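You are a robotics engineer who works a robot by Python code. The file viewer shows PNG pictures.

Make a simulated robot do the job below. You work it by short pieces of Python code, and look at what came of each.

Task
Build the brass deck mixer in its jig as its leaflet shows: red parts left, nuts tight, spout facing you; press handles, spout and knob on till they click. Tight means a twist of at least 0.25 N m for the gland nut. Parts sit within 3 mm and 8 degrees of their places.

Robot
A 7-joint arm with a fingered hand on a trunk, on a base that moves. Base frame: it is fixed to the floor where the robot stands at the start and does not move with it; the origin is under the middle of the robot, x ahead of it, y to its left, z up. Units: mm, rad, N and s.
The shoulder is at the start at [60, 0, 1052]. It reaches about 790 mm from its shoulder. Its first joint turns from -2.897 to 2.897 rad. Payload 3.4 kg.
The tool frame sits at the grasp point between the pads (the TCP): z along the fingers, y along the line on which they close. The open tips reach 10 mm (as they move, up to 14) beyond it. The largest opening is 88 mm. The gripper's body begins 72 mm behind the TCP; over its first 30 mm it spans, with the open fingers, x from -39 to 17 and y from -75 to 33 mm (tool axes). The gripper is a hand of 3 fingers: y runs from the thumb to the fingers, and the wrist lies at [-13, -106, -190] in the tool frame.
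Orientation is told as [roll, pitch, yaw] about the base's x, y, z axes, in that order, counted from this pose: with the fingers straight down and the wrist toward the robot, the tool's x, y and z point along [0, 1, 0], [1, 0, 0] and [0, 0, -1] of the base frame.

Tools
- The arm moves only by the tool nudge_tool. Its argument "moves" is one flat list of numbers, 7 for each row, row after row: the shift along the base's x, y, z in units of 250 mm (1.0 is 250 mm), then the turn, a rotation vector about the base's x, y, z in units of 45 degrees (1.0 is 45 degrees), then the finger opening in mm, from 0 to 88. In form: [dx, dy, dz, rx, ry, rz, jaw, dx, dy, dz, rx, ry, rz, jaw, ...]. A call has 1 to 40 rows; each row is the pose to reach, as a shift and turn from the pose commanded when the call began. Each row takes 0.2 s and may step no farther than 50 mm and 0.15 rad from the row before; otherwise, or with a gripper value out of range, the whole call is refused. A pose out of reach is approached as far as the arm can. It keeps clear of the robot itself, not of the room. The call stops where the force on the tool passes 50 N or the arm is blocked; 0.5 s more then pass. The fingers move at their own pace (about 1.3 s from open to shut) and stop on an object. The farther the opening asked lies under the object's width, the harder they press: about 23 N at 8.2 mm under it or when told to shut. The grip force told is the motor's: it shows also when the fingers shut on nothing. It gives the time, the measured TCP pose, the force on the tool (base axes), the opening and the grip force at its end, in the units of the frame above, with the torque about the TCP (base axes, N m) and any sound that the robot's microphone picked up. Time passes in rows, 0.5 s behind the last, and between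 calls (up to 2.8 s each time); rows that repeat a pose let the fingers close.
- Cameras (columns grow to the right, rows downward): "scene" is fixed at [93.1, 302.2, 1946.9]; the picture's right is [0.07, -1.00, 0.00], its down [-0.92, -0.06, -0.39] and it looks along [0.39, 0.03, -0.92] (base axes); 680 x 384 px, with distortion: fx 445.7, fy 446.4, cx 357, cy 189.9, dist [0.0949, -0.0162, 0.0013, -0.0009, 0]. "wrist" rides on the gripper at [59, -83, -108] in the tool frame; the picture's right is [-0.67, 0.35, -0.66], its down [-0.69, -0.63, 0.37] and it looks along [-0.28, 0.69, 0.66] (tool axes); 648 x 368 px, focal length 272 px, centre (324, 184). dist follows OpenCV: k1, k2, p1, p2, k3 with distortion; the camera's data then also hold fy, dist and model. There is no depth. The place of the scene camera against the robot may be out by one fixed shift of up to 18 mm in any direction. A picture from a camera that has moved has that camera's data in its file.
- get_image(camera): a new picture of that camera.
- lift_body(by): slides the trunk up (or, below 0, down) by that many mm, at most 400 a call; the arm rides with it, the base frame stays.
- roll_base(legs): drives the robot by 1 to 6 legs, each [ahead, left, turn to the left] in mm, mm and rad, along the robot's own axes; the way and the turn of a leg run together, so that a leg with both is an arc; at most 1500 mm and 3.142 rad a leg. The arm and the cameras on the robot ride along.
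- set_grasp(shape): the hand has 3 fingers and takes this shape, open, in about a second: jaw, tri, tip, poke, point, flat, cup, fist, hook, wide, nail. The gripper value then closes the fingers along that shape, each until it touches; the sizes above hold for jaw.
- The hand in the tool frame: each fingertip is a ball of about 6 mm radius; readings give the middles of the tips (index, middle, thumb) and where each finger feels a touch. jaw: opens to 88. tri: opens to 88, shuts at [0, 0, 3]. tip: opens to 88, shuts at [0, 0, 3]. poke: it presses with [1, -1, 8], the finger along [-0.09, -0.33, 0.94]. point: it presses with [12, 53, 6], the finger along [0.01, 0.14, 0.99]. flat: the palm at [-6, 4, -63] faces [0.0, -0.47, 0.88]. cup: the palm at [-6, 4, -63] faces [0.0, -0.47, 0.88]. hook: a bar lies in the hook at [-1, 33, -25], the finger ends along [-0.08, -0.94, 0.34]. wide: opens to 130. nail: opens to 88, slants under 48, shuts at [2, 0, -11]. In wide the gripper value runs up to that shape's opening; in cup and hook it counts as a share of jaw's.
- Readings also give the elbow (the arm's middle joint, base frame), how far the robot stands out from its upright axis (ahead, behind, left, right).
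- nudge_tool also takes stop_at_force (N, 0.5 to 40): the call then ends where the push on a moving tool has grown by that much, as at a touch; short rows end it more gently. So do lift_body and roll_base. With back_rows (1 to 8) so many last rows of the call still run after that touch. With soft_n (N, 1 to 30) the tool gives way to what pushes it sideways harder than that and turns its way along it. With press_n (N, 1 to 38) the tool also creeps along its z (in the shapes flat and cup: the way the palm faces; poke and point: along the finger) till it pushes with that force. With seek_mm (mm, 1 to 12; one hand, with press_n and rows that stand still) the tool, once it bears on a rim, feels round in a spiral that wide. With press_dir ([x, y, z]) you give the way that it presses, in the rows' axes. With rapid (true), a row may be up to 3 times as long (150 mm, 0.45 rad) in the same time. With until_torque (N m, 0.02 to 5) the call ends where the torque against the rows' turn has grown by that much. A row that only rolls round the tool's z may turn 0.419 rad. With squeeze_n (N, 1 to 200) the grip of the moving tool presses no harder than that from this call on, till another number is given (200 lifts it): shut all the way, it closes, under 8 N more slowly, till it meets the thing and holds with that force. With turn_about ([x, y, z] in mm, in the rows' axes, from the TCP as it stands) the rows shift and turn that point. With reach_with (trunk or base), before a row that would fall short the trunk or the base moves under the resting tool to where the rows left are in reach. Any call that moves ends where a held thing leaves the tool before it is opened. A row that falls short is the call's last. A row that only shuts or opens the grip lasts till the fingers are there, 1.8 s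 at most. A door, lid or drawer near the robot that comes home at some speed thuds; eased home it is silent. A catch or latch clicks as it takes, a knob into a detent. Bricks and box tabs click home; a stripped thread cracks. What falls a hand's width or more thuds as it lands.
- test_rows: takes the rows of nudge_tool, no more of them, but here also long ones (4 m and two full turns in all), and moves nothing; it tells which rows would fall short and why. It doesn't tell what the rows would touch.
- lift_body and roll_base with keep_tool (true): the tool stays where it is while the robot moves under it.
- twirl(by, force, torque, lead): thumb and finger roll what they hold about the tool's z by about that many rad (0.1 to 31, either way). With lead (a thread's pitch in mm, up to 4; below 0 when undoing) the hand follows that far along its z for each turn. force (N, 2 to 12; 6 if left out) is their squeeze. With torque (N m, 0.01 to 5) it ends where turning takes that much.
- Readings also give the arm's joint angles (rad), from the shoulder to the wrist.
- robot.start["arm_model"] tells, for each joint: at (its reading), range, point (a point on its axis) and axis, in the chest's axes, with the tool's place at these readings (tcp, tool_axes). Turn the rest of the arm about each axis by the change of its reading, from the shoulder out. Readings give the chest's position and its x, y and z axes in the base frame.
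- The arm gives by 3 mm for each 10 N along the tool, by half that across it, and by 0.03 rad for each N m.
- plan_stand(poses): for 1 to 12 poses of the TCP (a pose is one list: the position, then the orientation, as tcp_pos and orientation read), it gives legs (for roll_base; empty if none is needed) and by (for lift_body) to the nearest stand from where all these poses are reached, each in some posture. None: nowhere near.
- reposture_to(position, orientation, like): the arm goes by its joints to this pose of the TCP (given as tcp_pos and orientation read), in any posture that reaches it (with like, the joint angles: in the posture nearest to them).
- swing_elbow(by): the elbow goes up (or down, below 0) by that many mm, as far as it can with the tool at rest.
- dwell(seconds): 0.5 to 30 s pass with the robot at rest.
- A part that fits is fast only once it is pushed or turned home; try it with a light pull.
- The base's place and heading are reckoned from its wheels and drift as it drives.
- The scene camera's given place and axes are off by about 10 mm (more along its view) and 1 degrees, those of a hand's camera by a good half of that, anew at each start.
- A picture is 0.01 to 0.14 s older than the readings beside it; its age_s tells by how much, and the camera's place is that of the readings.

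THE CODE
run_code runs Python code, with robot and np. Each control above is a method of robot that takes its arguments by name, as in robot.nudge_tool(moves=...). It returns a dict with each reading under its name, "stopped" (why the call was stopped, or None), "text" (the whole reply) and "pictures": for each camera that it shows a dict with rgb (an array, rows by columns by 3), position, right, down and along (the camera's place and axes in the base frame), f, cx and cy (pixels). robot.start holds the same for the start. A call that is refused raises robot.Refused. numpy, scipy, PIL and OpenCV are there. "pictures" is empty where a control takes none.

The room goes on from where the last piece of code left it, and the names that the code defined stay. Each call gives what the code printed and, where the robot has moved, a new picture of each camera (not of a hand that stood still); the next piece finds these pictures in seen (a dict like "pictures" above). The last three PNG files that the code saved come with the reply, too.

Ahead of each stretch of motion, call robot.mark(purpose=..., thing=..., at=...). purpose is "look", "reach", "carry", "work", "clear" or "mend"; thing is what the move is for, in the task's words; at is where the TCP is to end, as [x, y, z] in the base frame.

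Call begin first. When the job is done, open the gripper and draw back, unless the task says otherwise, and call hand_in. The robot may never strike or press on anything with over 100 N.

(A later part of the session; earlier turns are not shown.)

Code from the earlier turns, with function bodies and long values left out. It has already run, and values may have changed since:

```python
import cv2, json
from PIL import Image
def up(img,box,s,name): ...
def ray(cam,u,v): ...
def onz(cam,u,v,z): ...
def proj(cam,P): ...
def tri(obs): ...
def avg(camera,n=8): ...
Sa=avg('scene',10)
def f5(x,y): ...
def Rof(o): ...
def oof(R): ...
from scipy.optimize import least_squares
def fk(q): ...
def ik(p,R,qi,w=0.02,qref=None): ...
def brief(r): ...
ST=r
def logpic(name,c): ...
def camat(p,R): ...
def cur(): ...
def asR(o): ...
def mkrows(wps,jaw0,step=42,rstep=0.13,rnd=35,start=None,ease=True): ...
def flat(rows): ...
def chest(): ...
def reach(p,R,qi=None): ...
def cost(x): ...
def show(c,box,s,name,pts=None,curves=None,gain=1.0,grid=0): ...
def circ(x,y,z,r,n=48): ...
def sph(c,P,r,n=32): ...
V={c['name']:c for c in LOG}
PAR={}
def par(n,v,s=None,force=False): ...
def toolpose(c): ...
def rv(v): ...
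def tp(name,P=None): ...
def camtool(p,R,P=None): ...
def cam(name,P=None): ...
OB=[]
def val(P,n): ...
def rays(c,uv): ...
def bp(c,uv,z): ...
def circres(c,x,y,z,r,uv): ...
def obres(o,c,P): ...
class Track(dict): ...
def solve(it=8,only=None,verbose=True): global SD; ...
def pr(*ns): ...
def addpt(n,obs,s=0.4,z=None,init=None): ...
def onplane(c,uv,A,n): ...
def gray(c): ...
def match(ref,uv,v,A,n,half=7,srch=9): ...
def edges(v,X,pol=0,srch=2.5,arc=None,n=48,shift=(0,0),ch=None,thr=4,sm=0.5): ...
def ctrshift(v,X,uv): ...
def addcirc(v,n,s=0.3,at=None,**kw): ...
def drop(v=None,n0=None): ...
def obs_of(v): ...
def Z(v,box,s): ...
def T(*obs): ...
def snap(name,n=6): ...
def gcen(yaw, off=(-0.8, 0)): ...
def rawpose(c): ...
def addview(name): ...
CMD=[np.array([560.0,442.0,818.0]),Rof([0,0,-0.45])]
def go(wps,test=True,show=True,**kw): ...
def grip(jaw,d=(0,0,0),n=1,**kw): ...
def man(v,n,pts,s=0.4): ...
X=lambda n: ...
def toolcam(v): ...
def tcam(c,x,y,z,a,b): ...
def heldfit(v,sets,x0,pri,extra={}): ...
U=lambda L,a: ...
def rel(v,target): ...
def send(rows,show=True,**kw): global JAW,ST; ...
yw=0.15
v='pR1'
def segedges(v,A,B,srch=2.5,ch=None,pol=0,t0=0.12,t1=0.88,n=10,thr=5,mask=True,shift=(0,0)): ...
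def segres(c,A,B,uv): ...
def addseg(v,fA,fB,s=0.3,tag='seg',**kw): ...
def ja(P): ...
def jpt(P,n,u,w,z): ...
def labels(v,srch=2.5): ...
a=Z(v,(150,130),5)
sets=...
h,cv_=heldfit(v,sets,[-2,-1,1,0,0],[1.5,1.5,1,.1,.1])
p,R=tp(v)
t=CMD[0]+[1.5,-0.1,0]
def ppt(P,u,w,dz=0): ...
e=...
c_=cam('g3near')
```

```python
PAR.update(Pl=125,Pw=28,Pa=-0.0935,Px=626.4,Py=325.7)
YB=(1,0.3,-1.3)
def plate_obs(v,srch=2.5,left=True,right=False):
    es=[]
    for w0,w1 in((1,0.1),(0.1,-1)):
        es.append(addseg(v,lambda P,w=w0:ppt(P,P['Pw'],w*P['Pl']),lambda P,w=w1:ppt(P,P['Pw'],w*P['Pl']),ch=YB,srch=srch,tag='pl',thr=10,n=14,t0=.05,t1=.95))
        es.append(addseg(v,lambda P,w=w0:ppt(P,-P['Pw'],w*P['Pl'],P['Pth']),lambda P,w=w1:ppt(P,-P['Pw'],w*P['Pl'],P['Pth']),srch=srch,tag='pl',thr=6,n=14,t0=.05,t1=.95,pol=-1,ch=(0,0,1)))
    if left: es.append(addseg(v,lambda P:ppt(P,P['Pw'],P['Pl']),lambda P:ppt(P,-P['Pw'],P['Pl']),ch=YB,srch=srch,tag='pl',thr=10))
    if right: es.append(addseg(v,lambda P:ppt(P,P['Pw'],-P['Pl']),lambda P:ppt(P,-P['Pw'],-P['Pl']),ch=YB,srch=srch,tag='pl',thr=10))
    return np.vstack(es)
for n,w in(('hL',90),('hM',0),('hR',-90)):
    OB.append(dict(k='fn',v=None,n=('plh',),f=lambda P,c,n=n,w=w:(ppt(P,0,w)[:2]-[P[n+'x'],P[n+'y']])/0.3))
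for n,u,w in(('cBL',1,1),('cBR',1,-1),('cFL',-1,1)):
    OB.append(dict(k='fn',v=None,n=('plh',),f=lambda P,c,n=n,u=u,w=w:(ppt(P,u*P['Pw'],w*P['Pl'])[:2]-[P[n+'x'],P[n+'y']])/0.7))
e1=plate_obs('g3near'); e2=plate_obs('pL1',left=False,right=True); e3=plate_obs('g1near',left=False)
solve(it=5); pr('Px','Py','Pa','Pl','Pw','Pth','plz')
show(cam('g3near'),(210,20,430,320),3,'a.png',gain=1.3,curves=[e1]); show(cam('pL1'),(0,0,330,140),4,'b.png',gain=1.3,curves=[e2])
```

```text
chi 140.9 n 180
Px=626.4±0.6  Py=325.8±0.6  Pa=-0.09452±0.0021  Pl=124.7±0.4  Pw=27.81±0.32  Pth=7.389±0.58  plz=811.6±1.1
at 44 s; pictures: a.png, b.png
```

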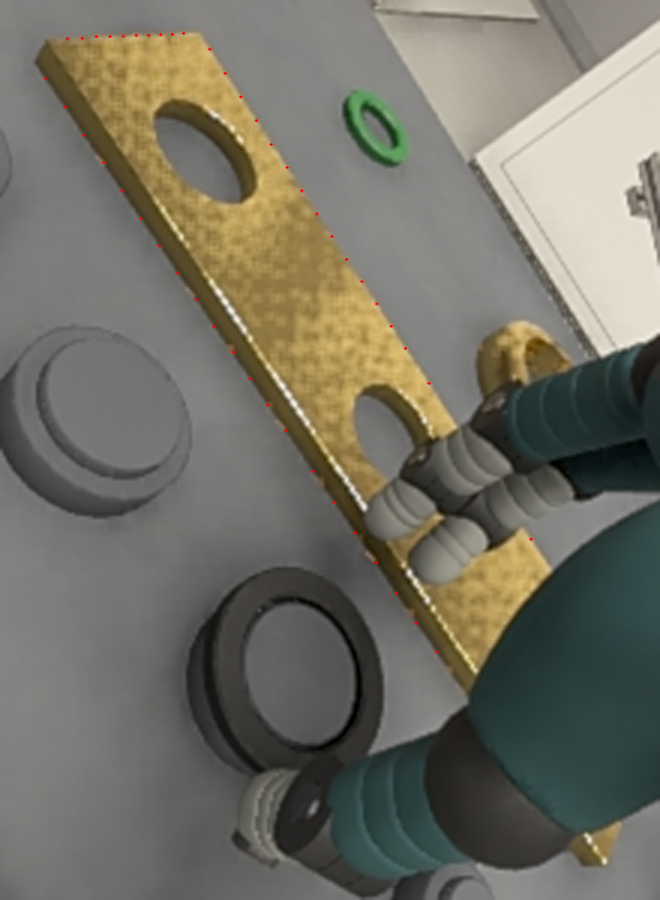

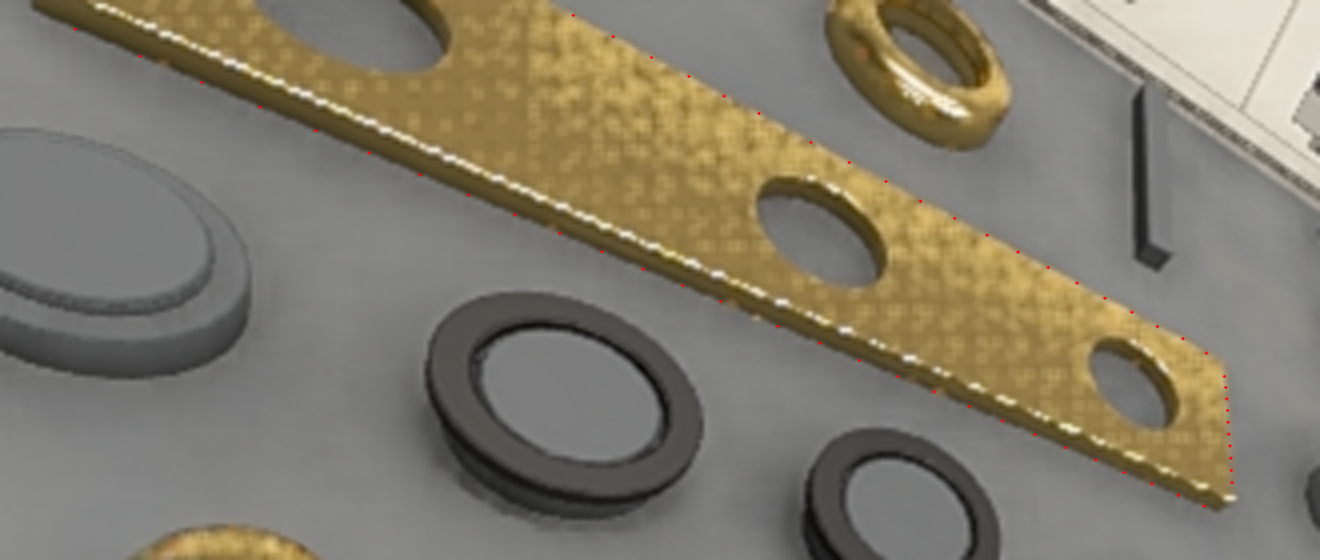

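```python
robot.mark(purpose='clear',thing='gasket',at=[405,115,930])
r=grip(58,show=False)
robot.mark(purpose='reach',thing='deck plate',at=[626,327,813])
p=CMD[0].copy(); y0=yw; yw=PAR['Pa']
t=np.array([PAR['Px'],PAR['Py'],940])-gcen(yw,(-1,-0.5))
r=go([(np.r_[p[:2],935],y0,58),([500,190,945],0.05,64),(t,yw,68)],rnd=30)
def lift(by,**kw):
    global ST
    z0=ST['chest position'][2]; r=robot.lift_body(by=by,**kw); ST=r
    if not kw.get('keep_tool'): CMD[0]=CMD[0]+[0,0,by]
    brief(r); print(r['chest position'],r['trunk travel left (down, up)']); return r
r=lift(-105)
v='Pnear';c_=snap(v)
e=plate_obs(v); solve(it=4); print(tp(v)[0],CMD[0],oof(tp(v)[1]),ST['fingertips']); pr('Px','Py','Pa','Pl','Pw','Pth','plz')
show(cam(v),(130,60,450,368),3,'a.png',gain=1.3,curves=[e])
```

```text
stop: None | t 48.2 tcp [625.8, 326.3, 938.6] o [-0.002, 0.004, -0.093] F [-0.1, -0.2, 0.1] T [0.03, -0.02, 0.0] gap 67.8 gf 0.1
    fingertips: [[4.7, 39.6, 3.1], [-9.0, 40.4, 4.0], [-0.2, -41.1, 2.4]] | CMD [626.99 326.75 940.  ]
stop: None | t 50.1 tcp [626.2, 328.4, 833.5] o [0.0, 0.003, -0.093] F [-0.1, 0.2, 0.0] T [-0.01, -0.02, 0.06] gap 67.8 gf 0.2
[29.2, 276.6, 948.1] [-420.0, 170.0]
chi 141.2 n 180
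[626.01 327.32 833.2 ] [626.99 326.75 835.  ] [-0.    0.   -0.09] [[4.7, 39.6, 3.1], [-9.0, 40.4, 4.0], [-0.2, -41.1, 2.4]]
Px=626.4±0.6  Py=325.8±0.6  Pa=-0.09451±0.0021  Pl=124.7±0.4  Pw=27.81±0.32  Pth=7.389±0.58  plz=811.6±1.1
at 50 s; pictures: scene, wrist, a.png
```

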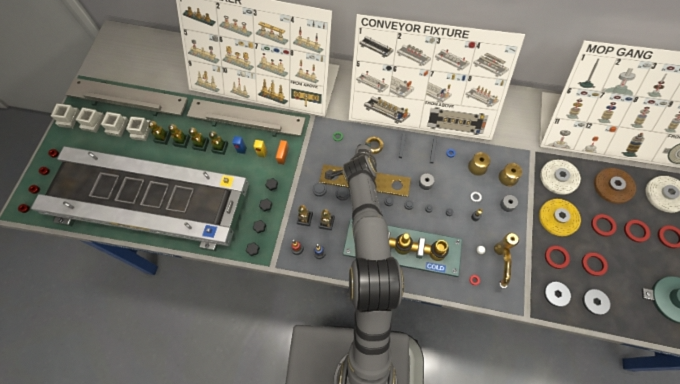

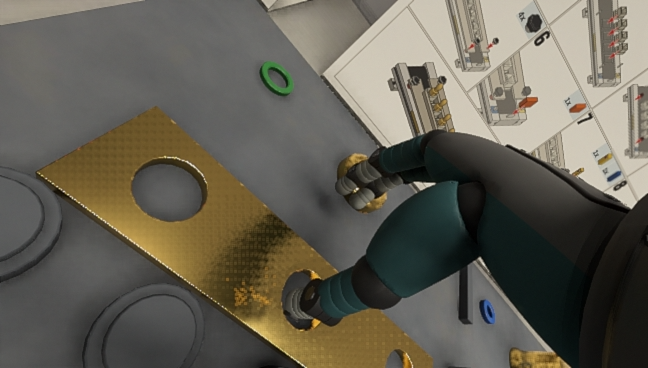

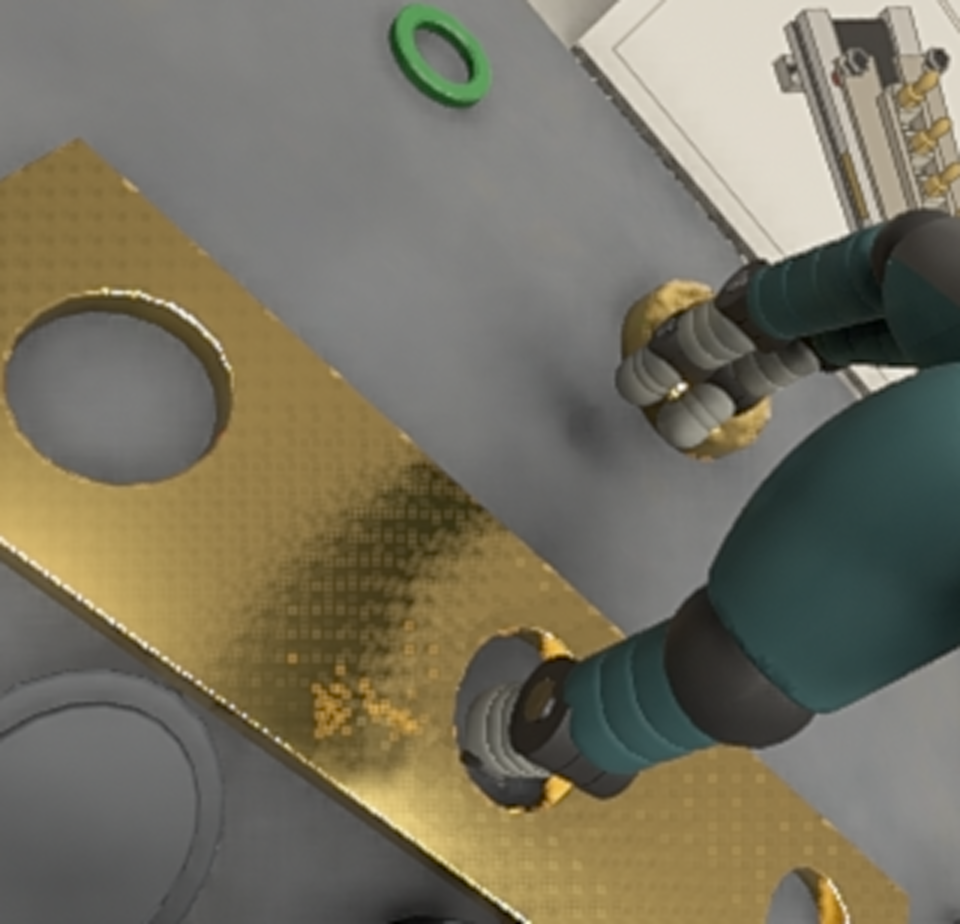

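```python
print(ST['text'])
S1=avg('scene',6); V['S1']=S1
d=np.abs(S1['fl']-Sa['fl']).max(2)
Image.fromarray(cv2.resize(np.clip(d*4,0,255).astype(np.uint8),None,fx=2,fy=2)).save('b.png')
show(cam('S1'),(290,120,450,230),8,'c.png',gain=1.2)
c_=cam(v)
for n,q in dict(BL=(156,106),FL=(37,172),hL=(170,188.5)).items(): print(n,bp(c_,q,PAR['plz']))
show(c_,(0,60,450,368),3,'a.png',gain=1.3,grid=20,curves=[proj(c_,circ(PAR[g+'x'],PAR[g+'y'],PAR['gz'],PAR['bossr'])) for g in ['g1','g2','g3']],pts=proj(c_,[[PAR['greenx'],PAR['greeny'],PAR['greenz']]]))
```

```text
time_s: 50.1
tcp_pos: [626.2, 328.4, 833.5]
orientation: [0.0, 0.003, -0.093]
wrist_force: [-0.1, 0.2, 0.0]
ft_torque: [-0.01, -0.02, 0.06]
finger_gap: 67.8
finger_force: 0.2
shape: jaw
fingertips: [[4.7, 39.6, 3.1], [-9.0, 40.4, 4.0], [-0.2, -41.1, 2.4]]
joint angles: [0.051, 0.499, 0.199, 1.642, -0.532, 0.419, 0.613]
elbow: [243.2, 275.1, 1158.0]
trunk travel left (down, up): [-420.0, 170.0]
robot x, y, heading: [29.6, 276.4, 0.002]
stands out: [659.0, 249.0, 255.0, 256.0]
chest position: [29.2, 276.6, 948.1]
chest axes: [[1.0, -0.0001, 0.0001], [0.0001, 1.0, -0.0006], [-0.0001, 0.0006, 1.0]]
BL [[635.68 436.01 811.55]]
FL [[581.31 440.72 811.55]]
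hL [[604.83 404.96 811.55]]
at 50 s; pictures: b.png, c.png, a.png
```

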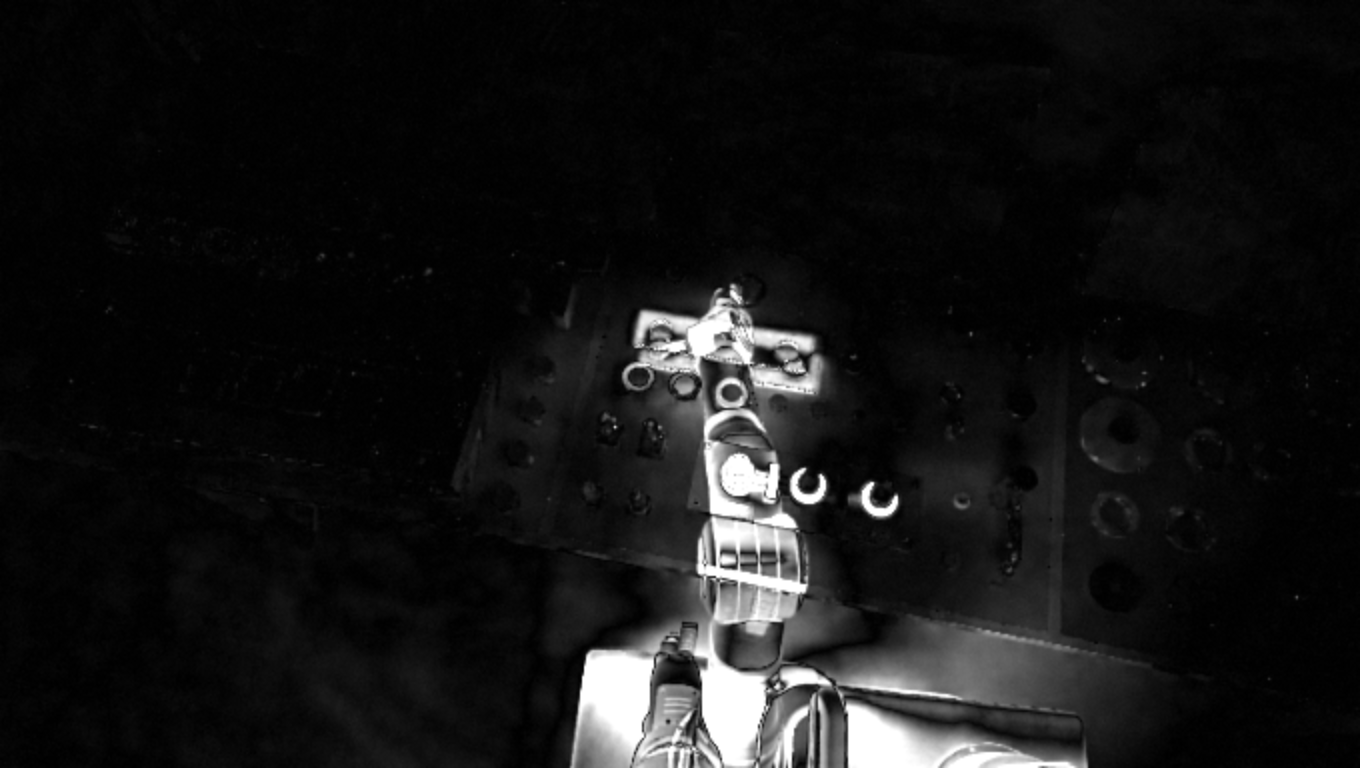

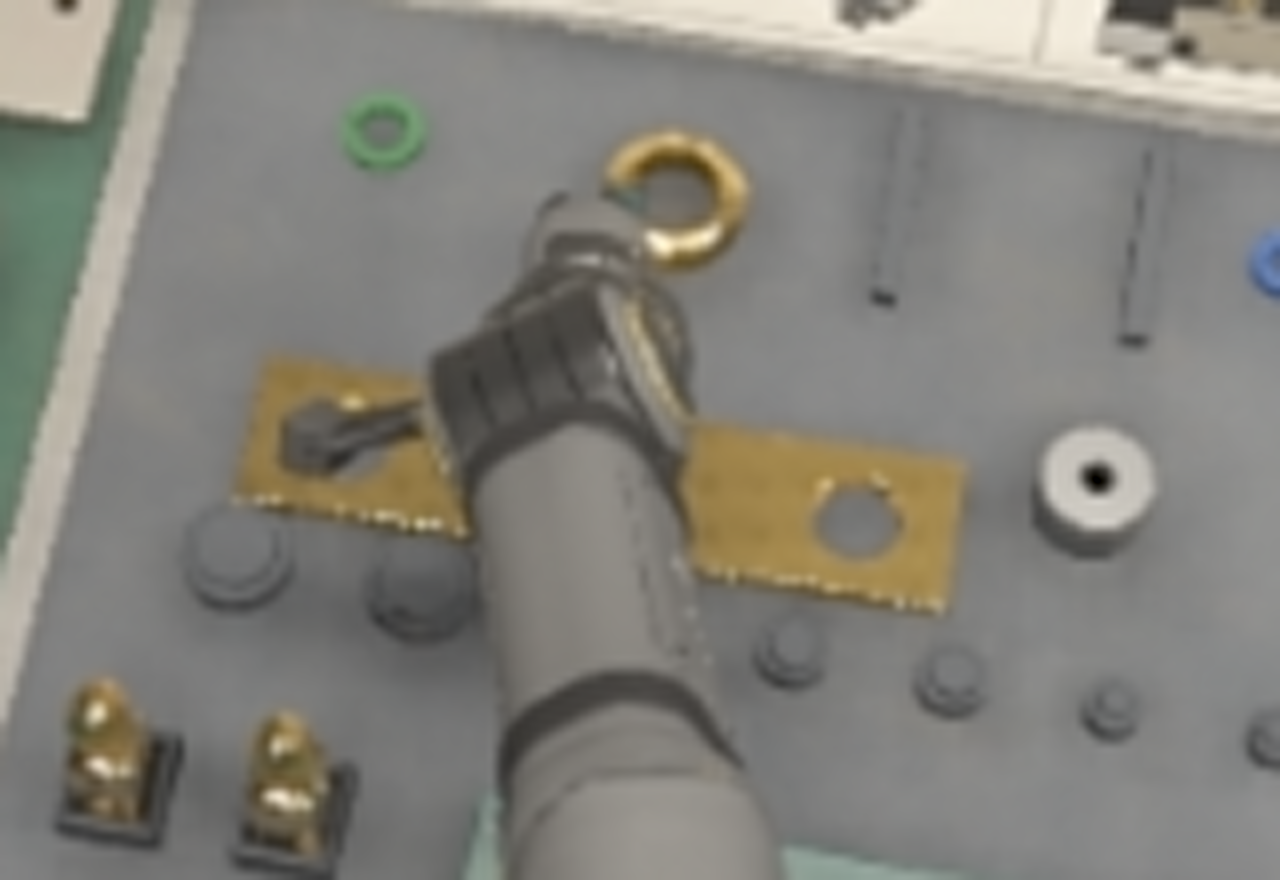

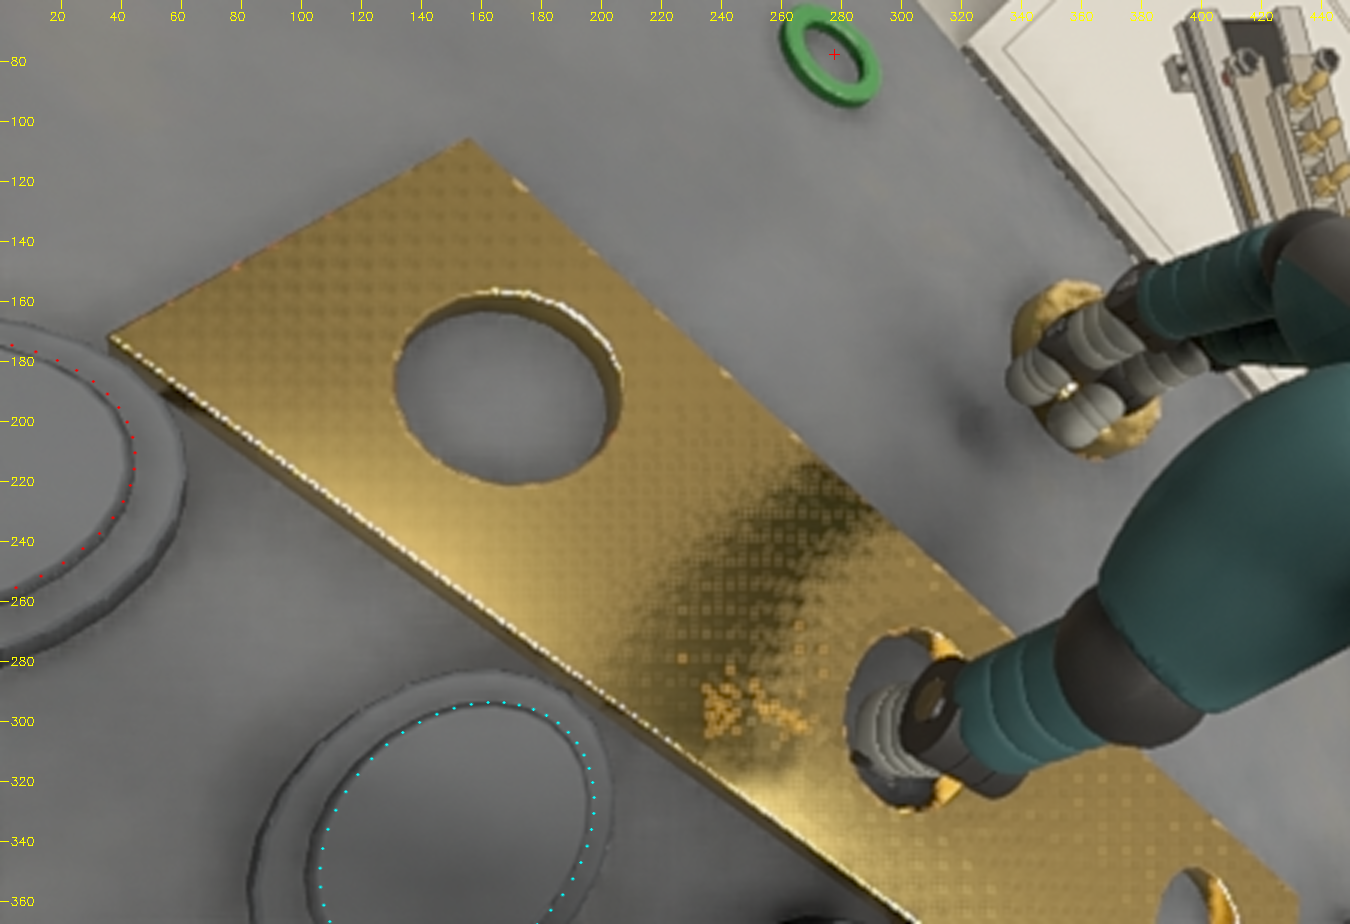

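```python
drop(v='Pnear')
addcirc(v,('g2x','g2y','gz','bossr'),pol=-1,srch=2.5,arc=(140,300),thr=2); addcirc(v,('g1x','g1y','gz','bossr'),pol=-1,srch=2.5,arc=(0,100),thr=2)
addpt('green',[Z(v,(0,60),3)(831,55)],s=0.6)
solve(it=4); print(tp(v)[0],CMD[0])
def fitplate(v,x0,left=True,right=False,srch=4,rounds=2,holes=(90,)):
    c=cam(v); Q=dict(PAR); Q.update(Px=x0[0],Py=x0[1],Pa=x0[2])
    for k in range(rounds):
        S=[];w,l,t=Q['Pw'],Q['Pl'],Q['Pth']
        L=[((w,l,0),(w,0,0),dict(ch=YB,thr=10)),((w,0,0),(w,-l,0),dict(ch=YB,thr=10)),((-w,l*.8,t),(-w,0,t),dict(ch=(0,0,1),pol=-1,thr=5))]
        if left: L.append(((w,l,0),(-w,l,0),dict(ch=YB,thr=10)))
        for A,B,kw in L:
            e=segedges(c,ppt(Q,*A),ppt(Q,*B),srch=srch,n=14,**kw)
            if len(e)>2: S.append((A,B,e))
        def f(x):
            Q.update(Px=x[0],Py=x[1],Pa=x[2]); return np.concatenate([segres(c,ppt(Q,*A),ppt(Q,*B),e) for A,B,e in S])
        s=least_squares(f,[Q['Px'],Q['Py'],Q['Pa']],loss='soft_l1',f_scale=0.4); f(s.x); srch=2.5
    print(s.x[:2],round(s.x[2],4),'rms',np.sqrt(np.mean(s.fun**2)).round(2),[len(e) for _,_,e in S]); return Q,np.vstack([e for _,_,e in S])
Q,e=fitplate(v,[596.5,315.2,-0.092])
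show(cam(v),(0,60,450,368),3,'a.png',gain=1.3,curves=[e]+[proj(cam(v),circ(*ppt(Q,0,w),15.7)) for w in(-90,0,90)])
print('ring',T(('S',305+832/12-.46,125+235/12-.46),('start',250+874/10-.45,60+535/10-.45),('pR1',922/3-.33,66/3-.33)))
```

```text
chi 159.8 n 183
[626.24 327.12 833.31] [626.99 326.75 835.  ]
[598.03 314.41] -0.0865 rms 0.38 [14, 14, 14]
ring (array([712.46, 297.29, 809.12]), [1.1, 0.2, 1.1])
at 50 s; pictures: a.png
```

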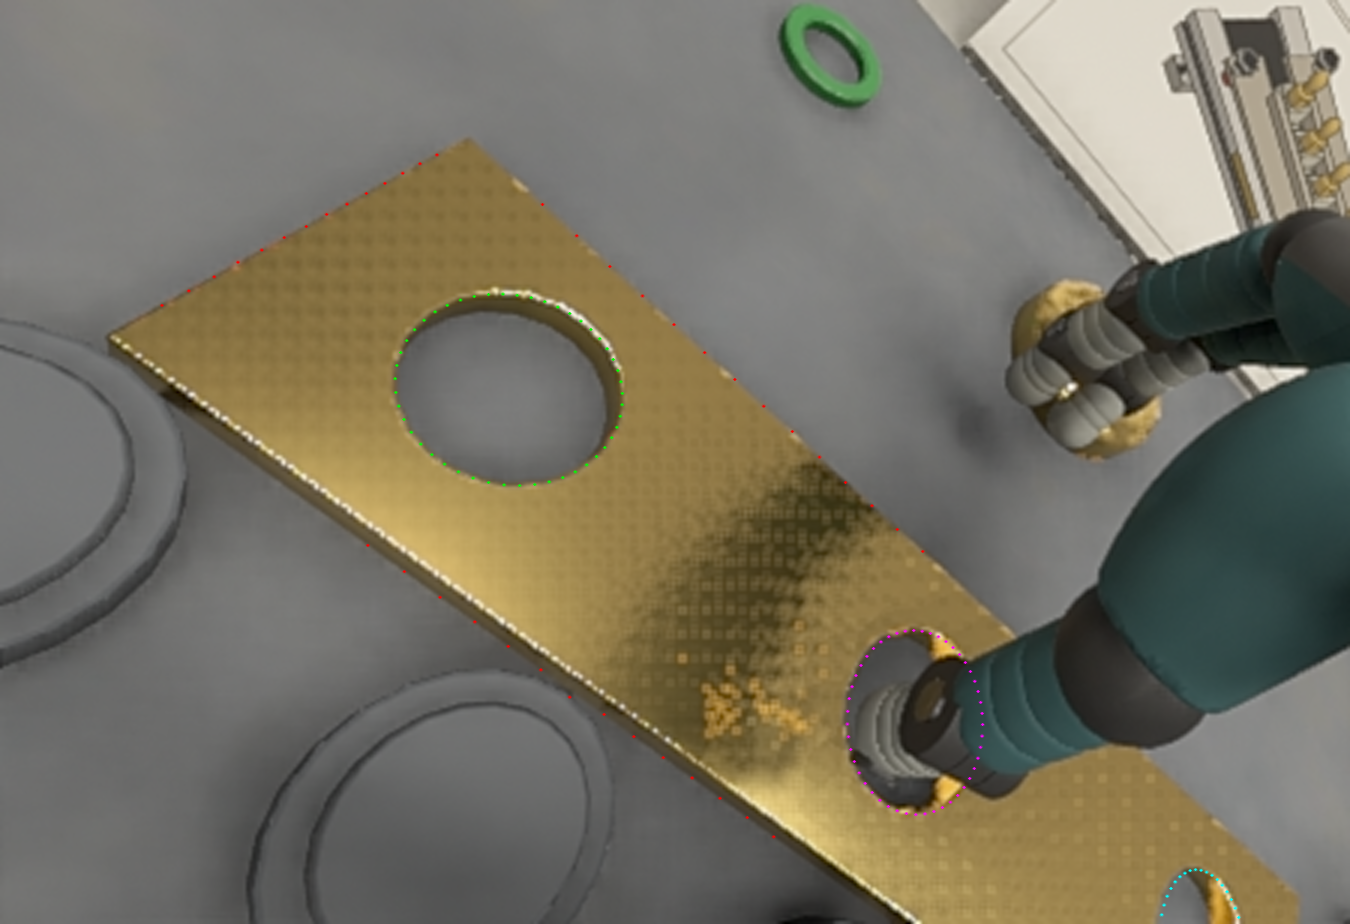

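```python
yw=-0.0865
robot.mark(purpose='mend',thing='deck plate',at=[652,310,814])
t=rel(v,ppt(Q,22,0)); 
r=go([(np.r_[t[:2],829],yw,26)],step=10,hold=1,jaw0=26)
tips=np.array(r['fingertips']); print(tips)
r=go([(np.r_[t[:2],812],yw,26)],step=4,stop_at_force=2.5)
v='Ppush';c_=snap(v)
show(c_,(220,140,420,340),5,'a.png',gain=1.3)
```

```text
stop: None | t 51.3 tcp [620.8, 311.9, 826.9] o [0.001, 0.003, -0.087] F [0.8, 0.2, -0.3] T [0.01, 0.04, 0.04] gap 27.5 gf 0.1
    fingertips: [[5.1, 17.9, 2.6], [-9.3, 18.0, 3.3], [0.4, -19.6, 1.7]] | CMD [620.7  312.13 829.  ]
[[  5.1  17.9   2.6]
 [ -9.3  18.    3.3]
 [  0.4 -19.6   1.7]]
stop: stopped in row 6: the force on the tool changed by as much as was asked; the commanded pose now lies on the row's line, as far along as the tool got | t 53.2 tcp [620.7, 311.9, 813.3] o [0.001, 0.001, -0.089] F [1.0, -0.7, 0.5] T [0.01, -0.01, -0.02] gap 24.4 gf 0.1
    fingertips: [[5.4, 19.0, 3.8], [-9.5, 19.5, 3.3], [0.2, -20.3, 3.0]] | touch: [[8.3, 20.5, 10.0], -, [2.8, -22.4, 9.6]] | CMD [620.7  312.13 813.29]
at 53 s; pictures: scene, wrist, a.png
```

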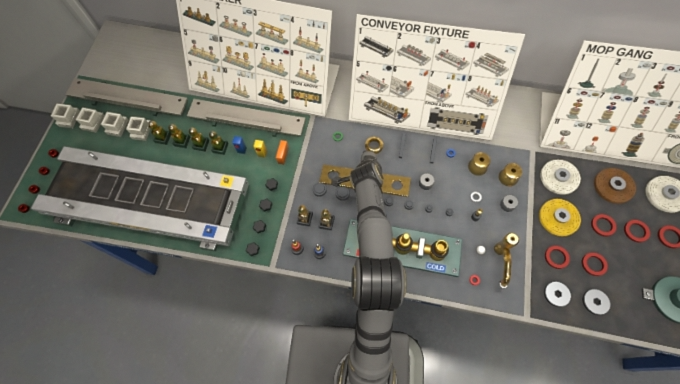

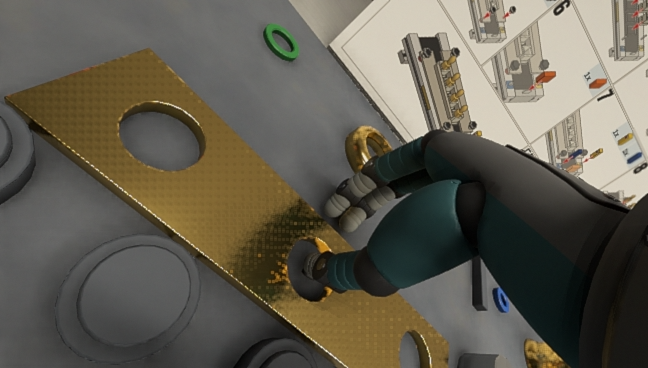

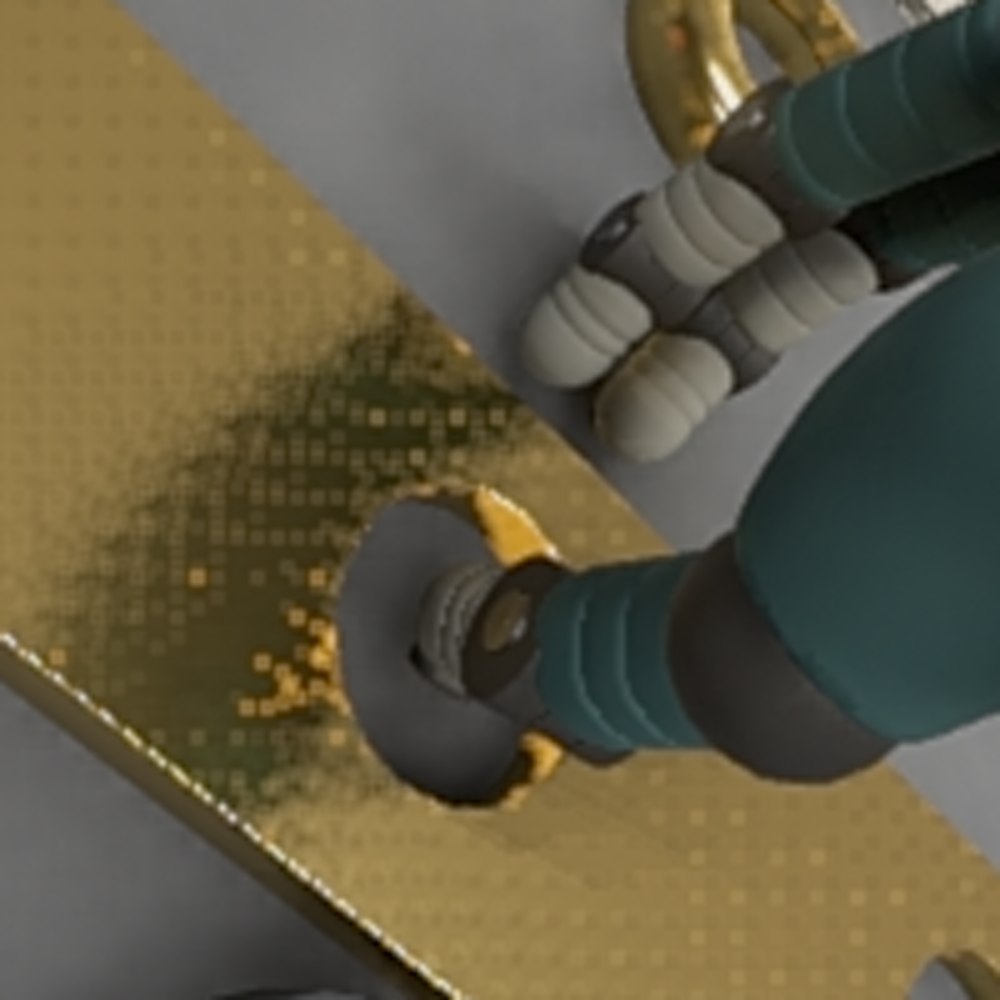

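```python
u=np.array([np.cos(yw),np.sin(yw),0]); p=CMD[0].copy()
r=go([(p+u*5+[0,0,0.7],yw,26),(p+u*33+[0,0,0.7],yw,26)],step=6,stop_at_force=10,rnd=1)
v='Ppush2';c_=snap(v)
Q2,e=fitplate(v,[Q['Px']+24*u[0],Q['Py']+24*u[1],yw],srch=6,rounds=3)
show(c_,(0,0,450,368),3,'a.png',gain=1.3,curves=[e]+[proj(c_,circ(*ppt(Q2,0,w),15.7)) for w in(-90,0,90)])
```

```text
stop: None | t 55.5 tcp [651.8, 308.5, 813.3] o [0.001, 0.003, -0.089] F [-5.6, 0.5, 0.8] T [0.03, -0.03, -0.04] gap 24.2 gf 0.0
    fingertips: [[5.4, 19.0, 3.8], [-8.5, 17.3, 2.5], [0.8, -17.3, 1.3]] | touch: [-, [-8.9, 35.9, -2.9], [-0.1, -12.0, 3.1]] | CMD [653.58 309.28 813.99]
[625.63 311.4 ] -0.0756 rms 0.36 [14, 14, 14]
at 56 s; pictures: scene, wrist, a.png
```

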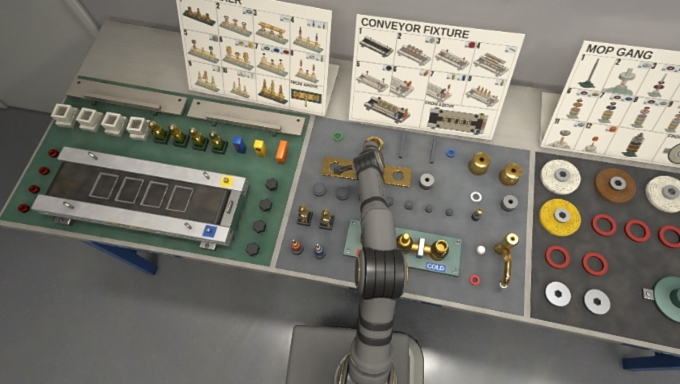

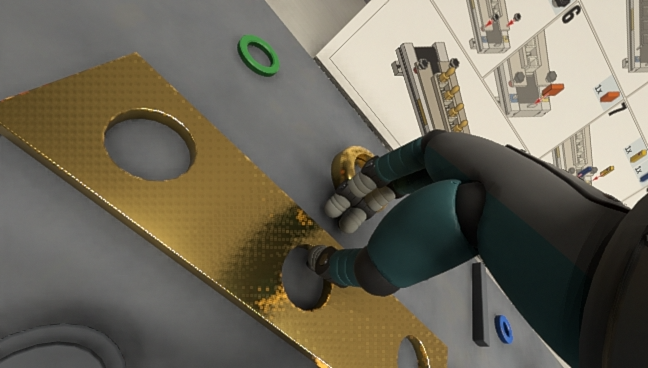

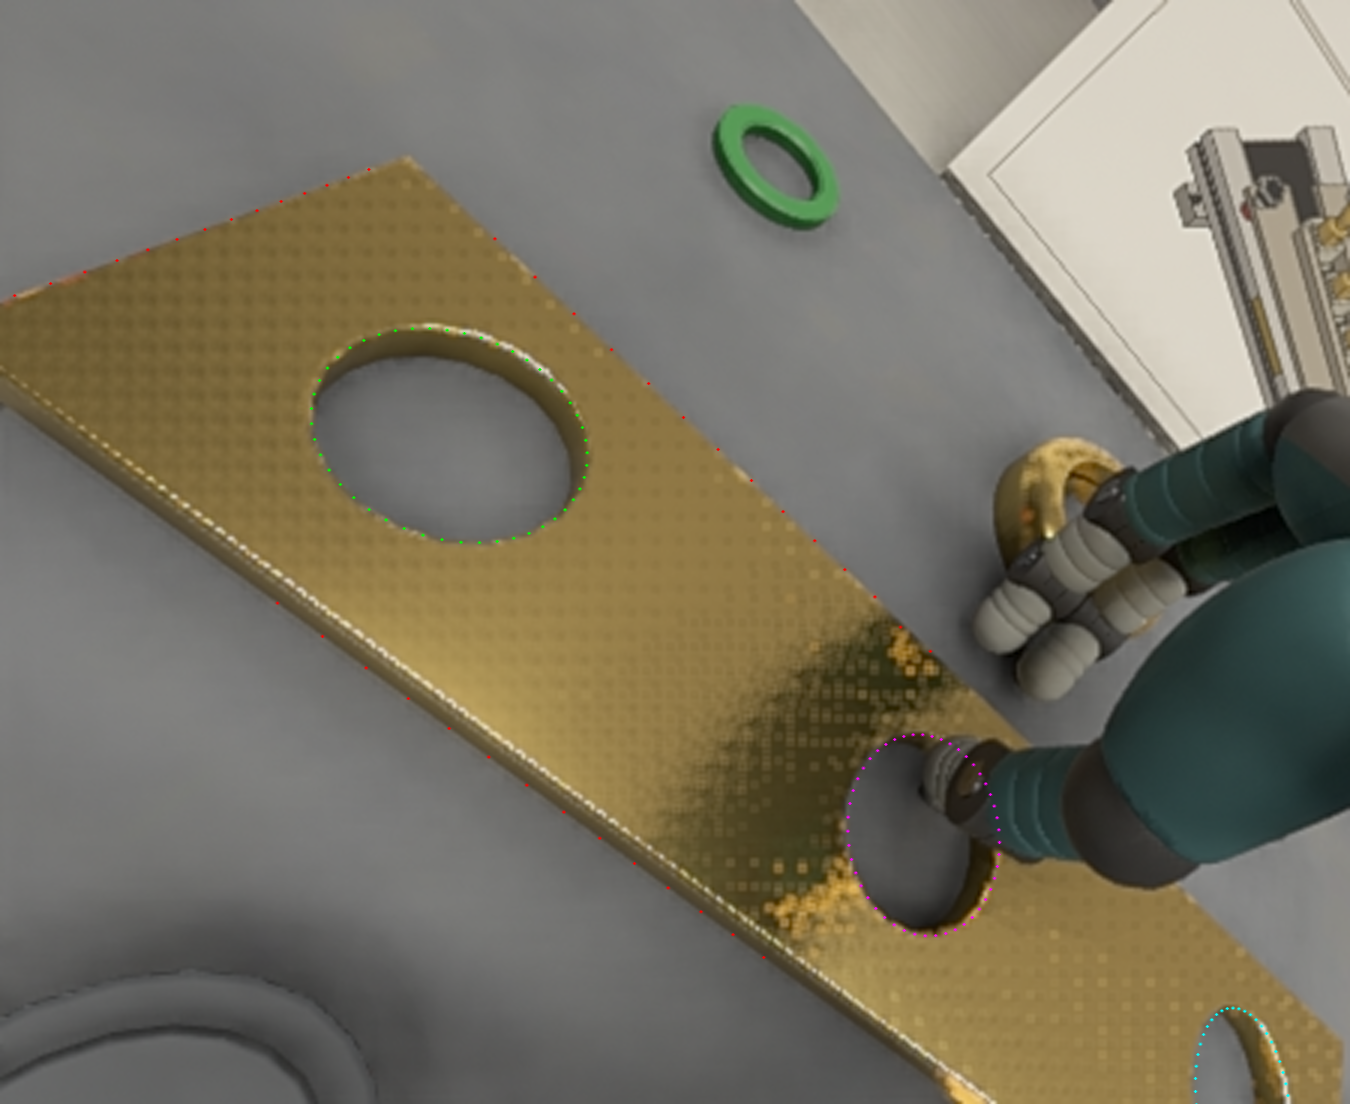

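```python
yw0=yw; yw=Q2['Pa']; p=CMD[0].copy()
t=np.array([Q2['Px'],Q2['Py'],0])-gcen(yw,(-1,-0.5))+[0.5,-0.2,0]
robot.mark(purpose='reach',thing='deck plate',at=[626,312,813])
r=go([(p-u*5,yw0,26),(p-u*8+[0,0,20],yw0,26),(np.r_[t[:2],832],yw,64),(np.r_[t[:2],826],yw,64)],step=13,rnd=5)
v='Pg0';c_=snap(v)
Q3,e=fitplate(v,[Q2['Px'],Q2['Py'],yw],srch=4,rounds=2)
p,R=tp(v); print('plate in tool',R.T@(ppt(Q3,0,0)-p),oof(R))
show(c_,(0,0,450,368),3,'a.png',gain=1.3,curves=[e]+[proj(c_,circ(*ppt(Q3,0,w),15.7)) for w in(-90,0,90)])
```

```text
stop: None | t 57.1 tcp [626.4, 311.8, 826.4] o [0.0, 0.0, -0.077] F [-0.3, 0.7, 0.4] T [0.0, 0.03, 0.03] gap 64.0 gf 0.1
    fingertips: [[4.7, 38.1, 4.9], [-9.4, 37.0, 4.8], [0.2, -38.4, 2.5]] | CMD [626.71 312.16 826.  ]
[624.79 312.58] -0.0741 rms 0.15 [14, 3, 14, 14]
plate in tool [ 0.49 -1.16 14.86] [-0.   -0.   -0.08]
at 57 s; pictures: scene, wrist, a.png
```

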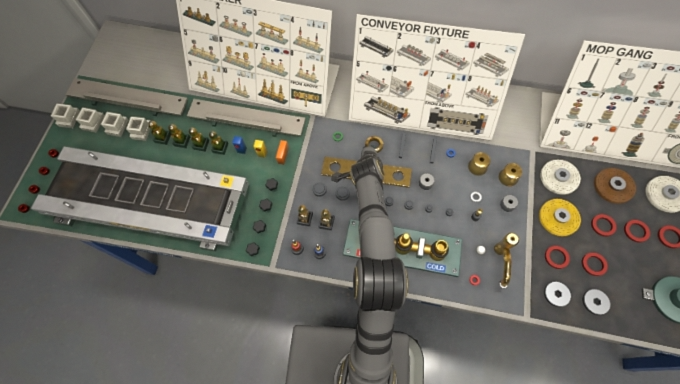

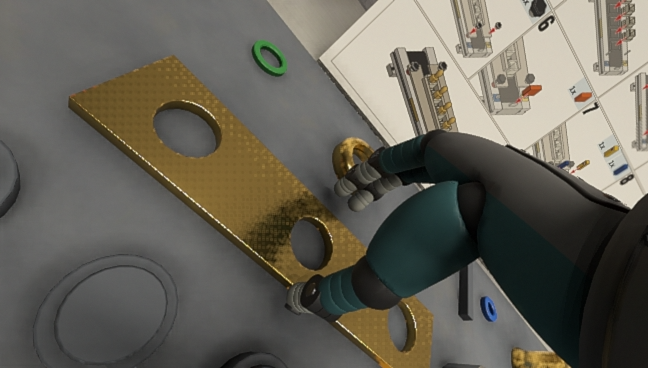

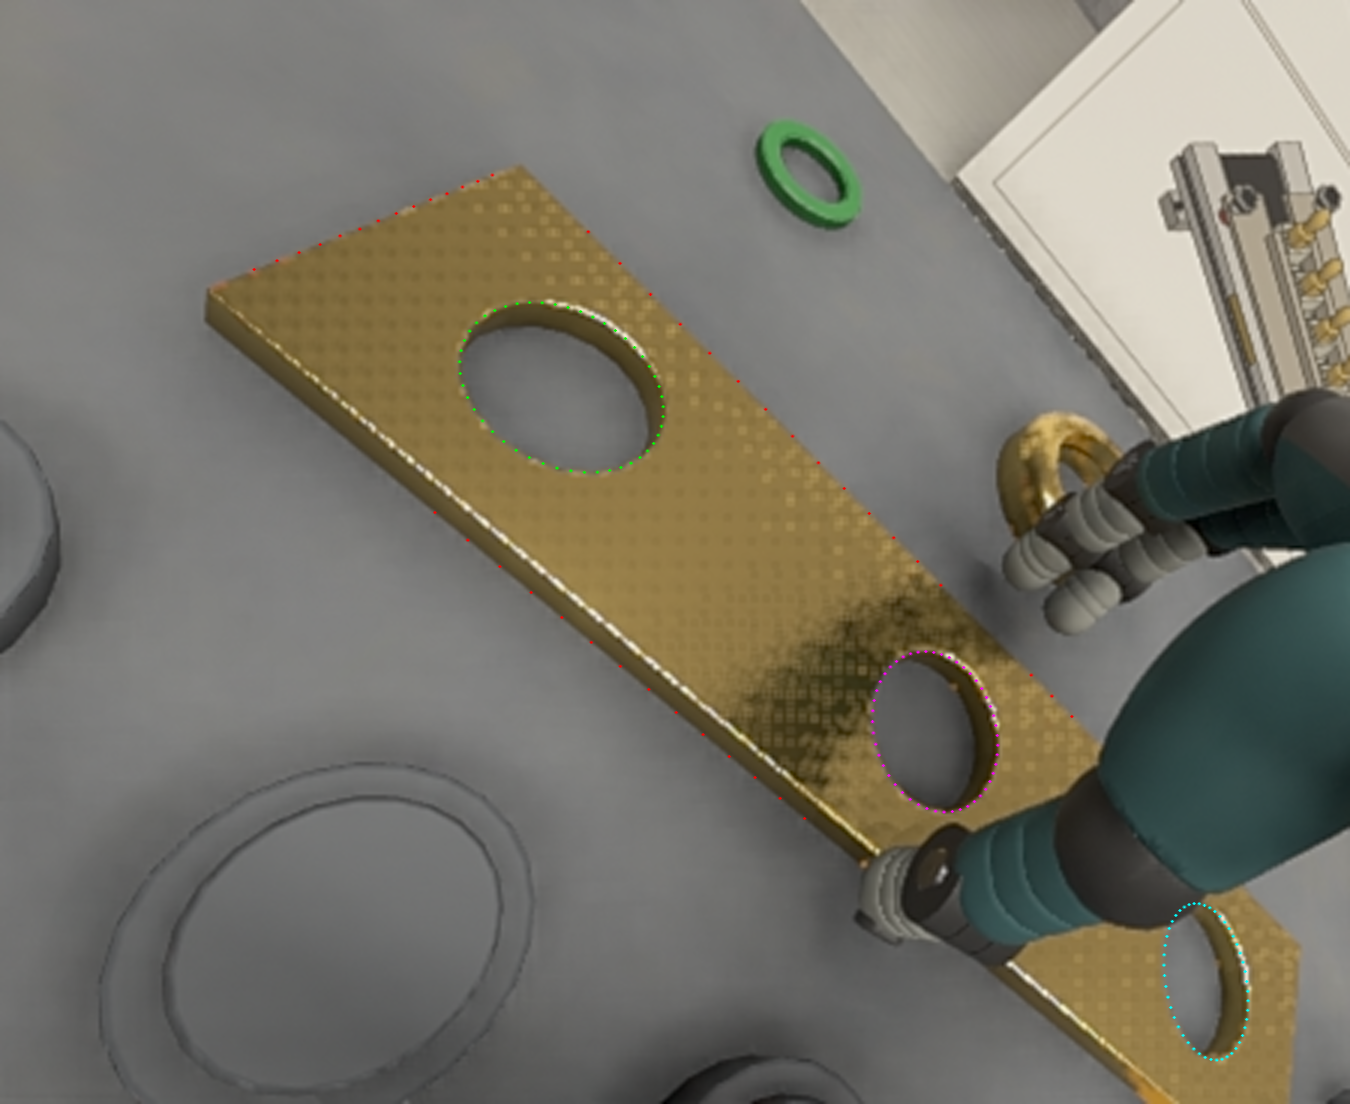

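```python
t=CMD[0]+CMD[1]@np.array([1.5,-0.8,0])
r=go([(np.r_[t[:2],820],yw,64),(np.r_[t[:2],811],yw,64)],step=5,stop_at_force=3,rnd=1)
r=grip(0,n=4,squeeze_n=24,press_n=4)
v='Pg1';c_=snap(v)
show(c_,(220,140,420,340),5,'a.png',gain=1.3)
```

```text
stop: stopped in row 5: the force on the tool changed by as much as was asked; the commanded pose now lies on the row's line, as far along as the tool got | t 59.1 tcp [626.9, 313.5, 812.2] o [-0.002, -0.002, -0.077] F [-0.2, -0.4, 1.3] T [-0.01, -0.04, -0.07] gap 64.3 gf 0.0
    fingertips: [[4.7, 38.1, 4.9], [-9.0, 37.7, 3.7], [-0.6, -39.1, 3.1]] | touch: [-, [-7.0, 37.6, 10.2], -] | CMD [626.02 313.71 812.2 ]
stop: None | t 61.4 tcp [626.6, 313.7, 812.1] o [0.0, 0.0, -0.076] F [0.0, 0.9, 2.8] T [-0.03, -0.09, 0.03] gap 46.0 gf 23.3
    mean force: [0.38, 0.41, 4.1] | fingertips: [[5.3, 30.0, 2.3], [-9.8, 30.9, 3.2], [-0.4, -31.4, 2.5]] | touch: [[5.1, 26.7, 4.1], [-9.0, 27.5, 4.0], [0.1, -28.9, 2.9]] | CMD [626.02 313.71 812.1 ]
at 61 s; pictures: scene, wrist, a.png
```

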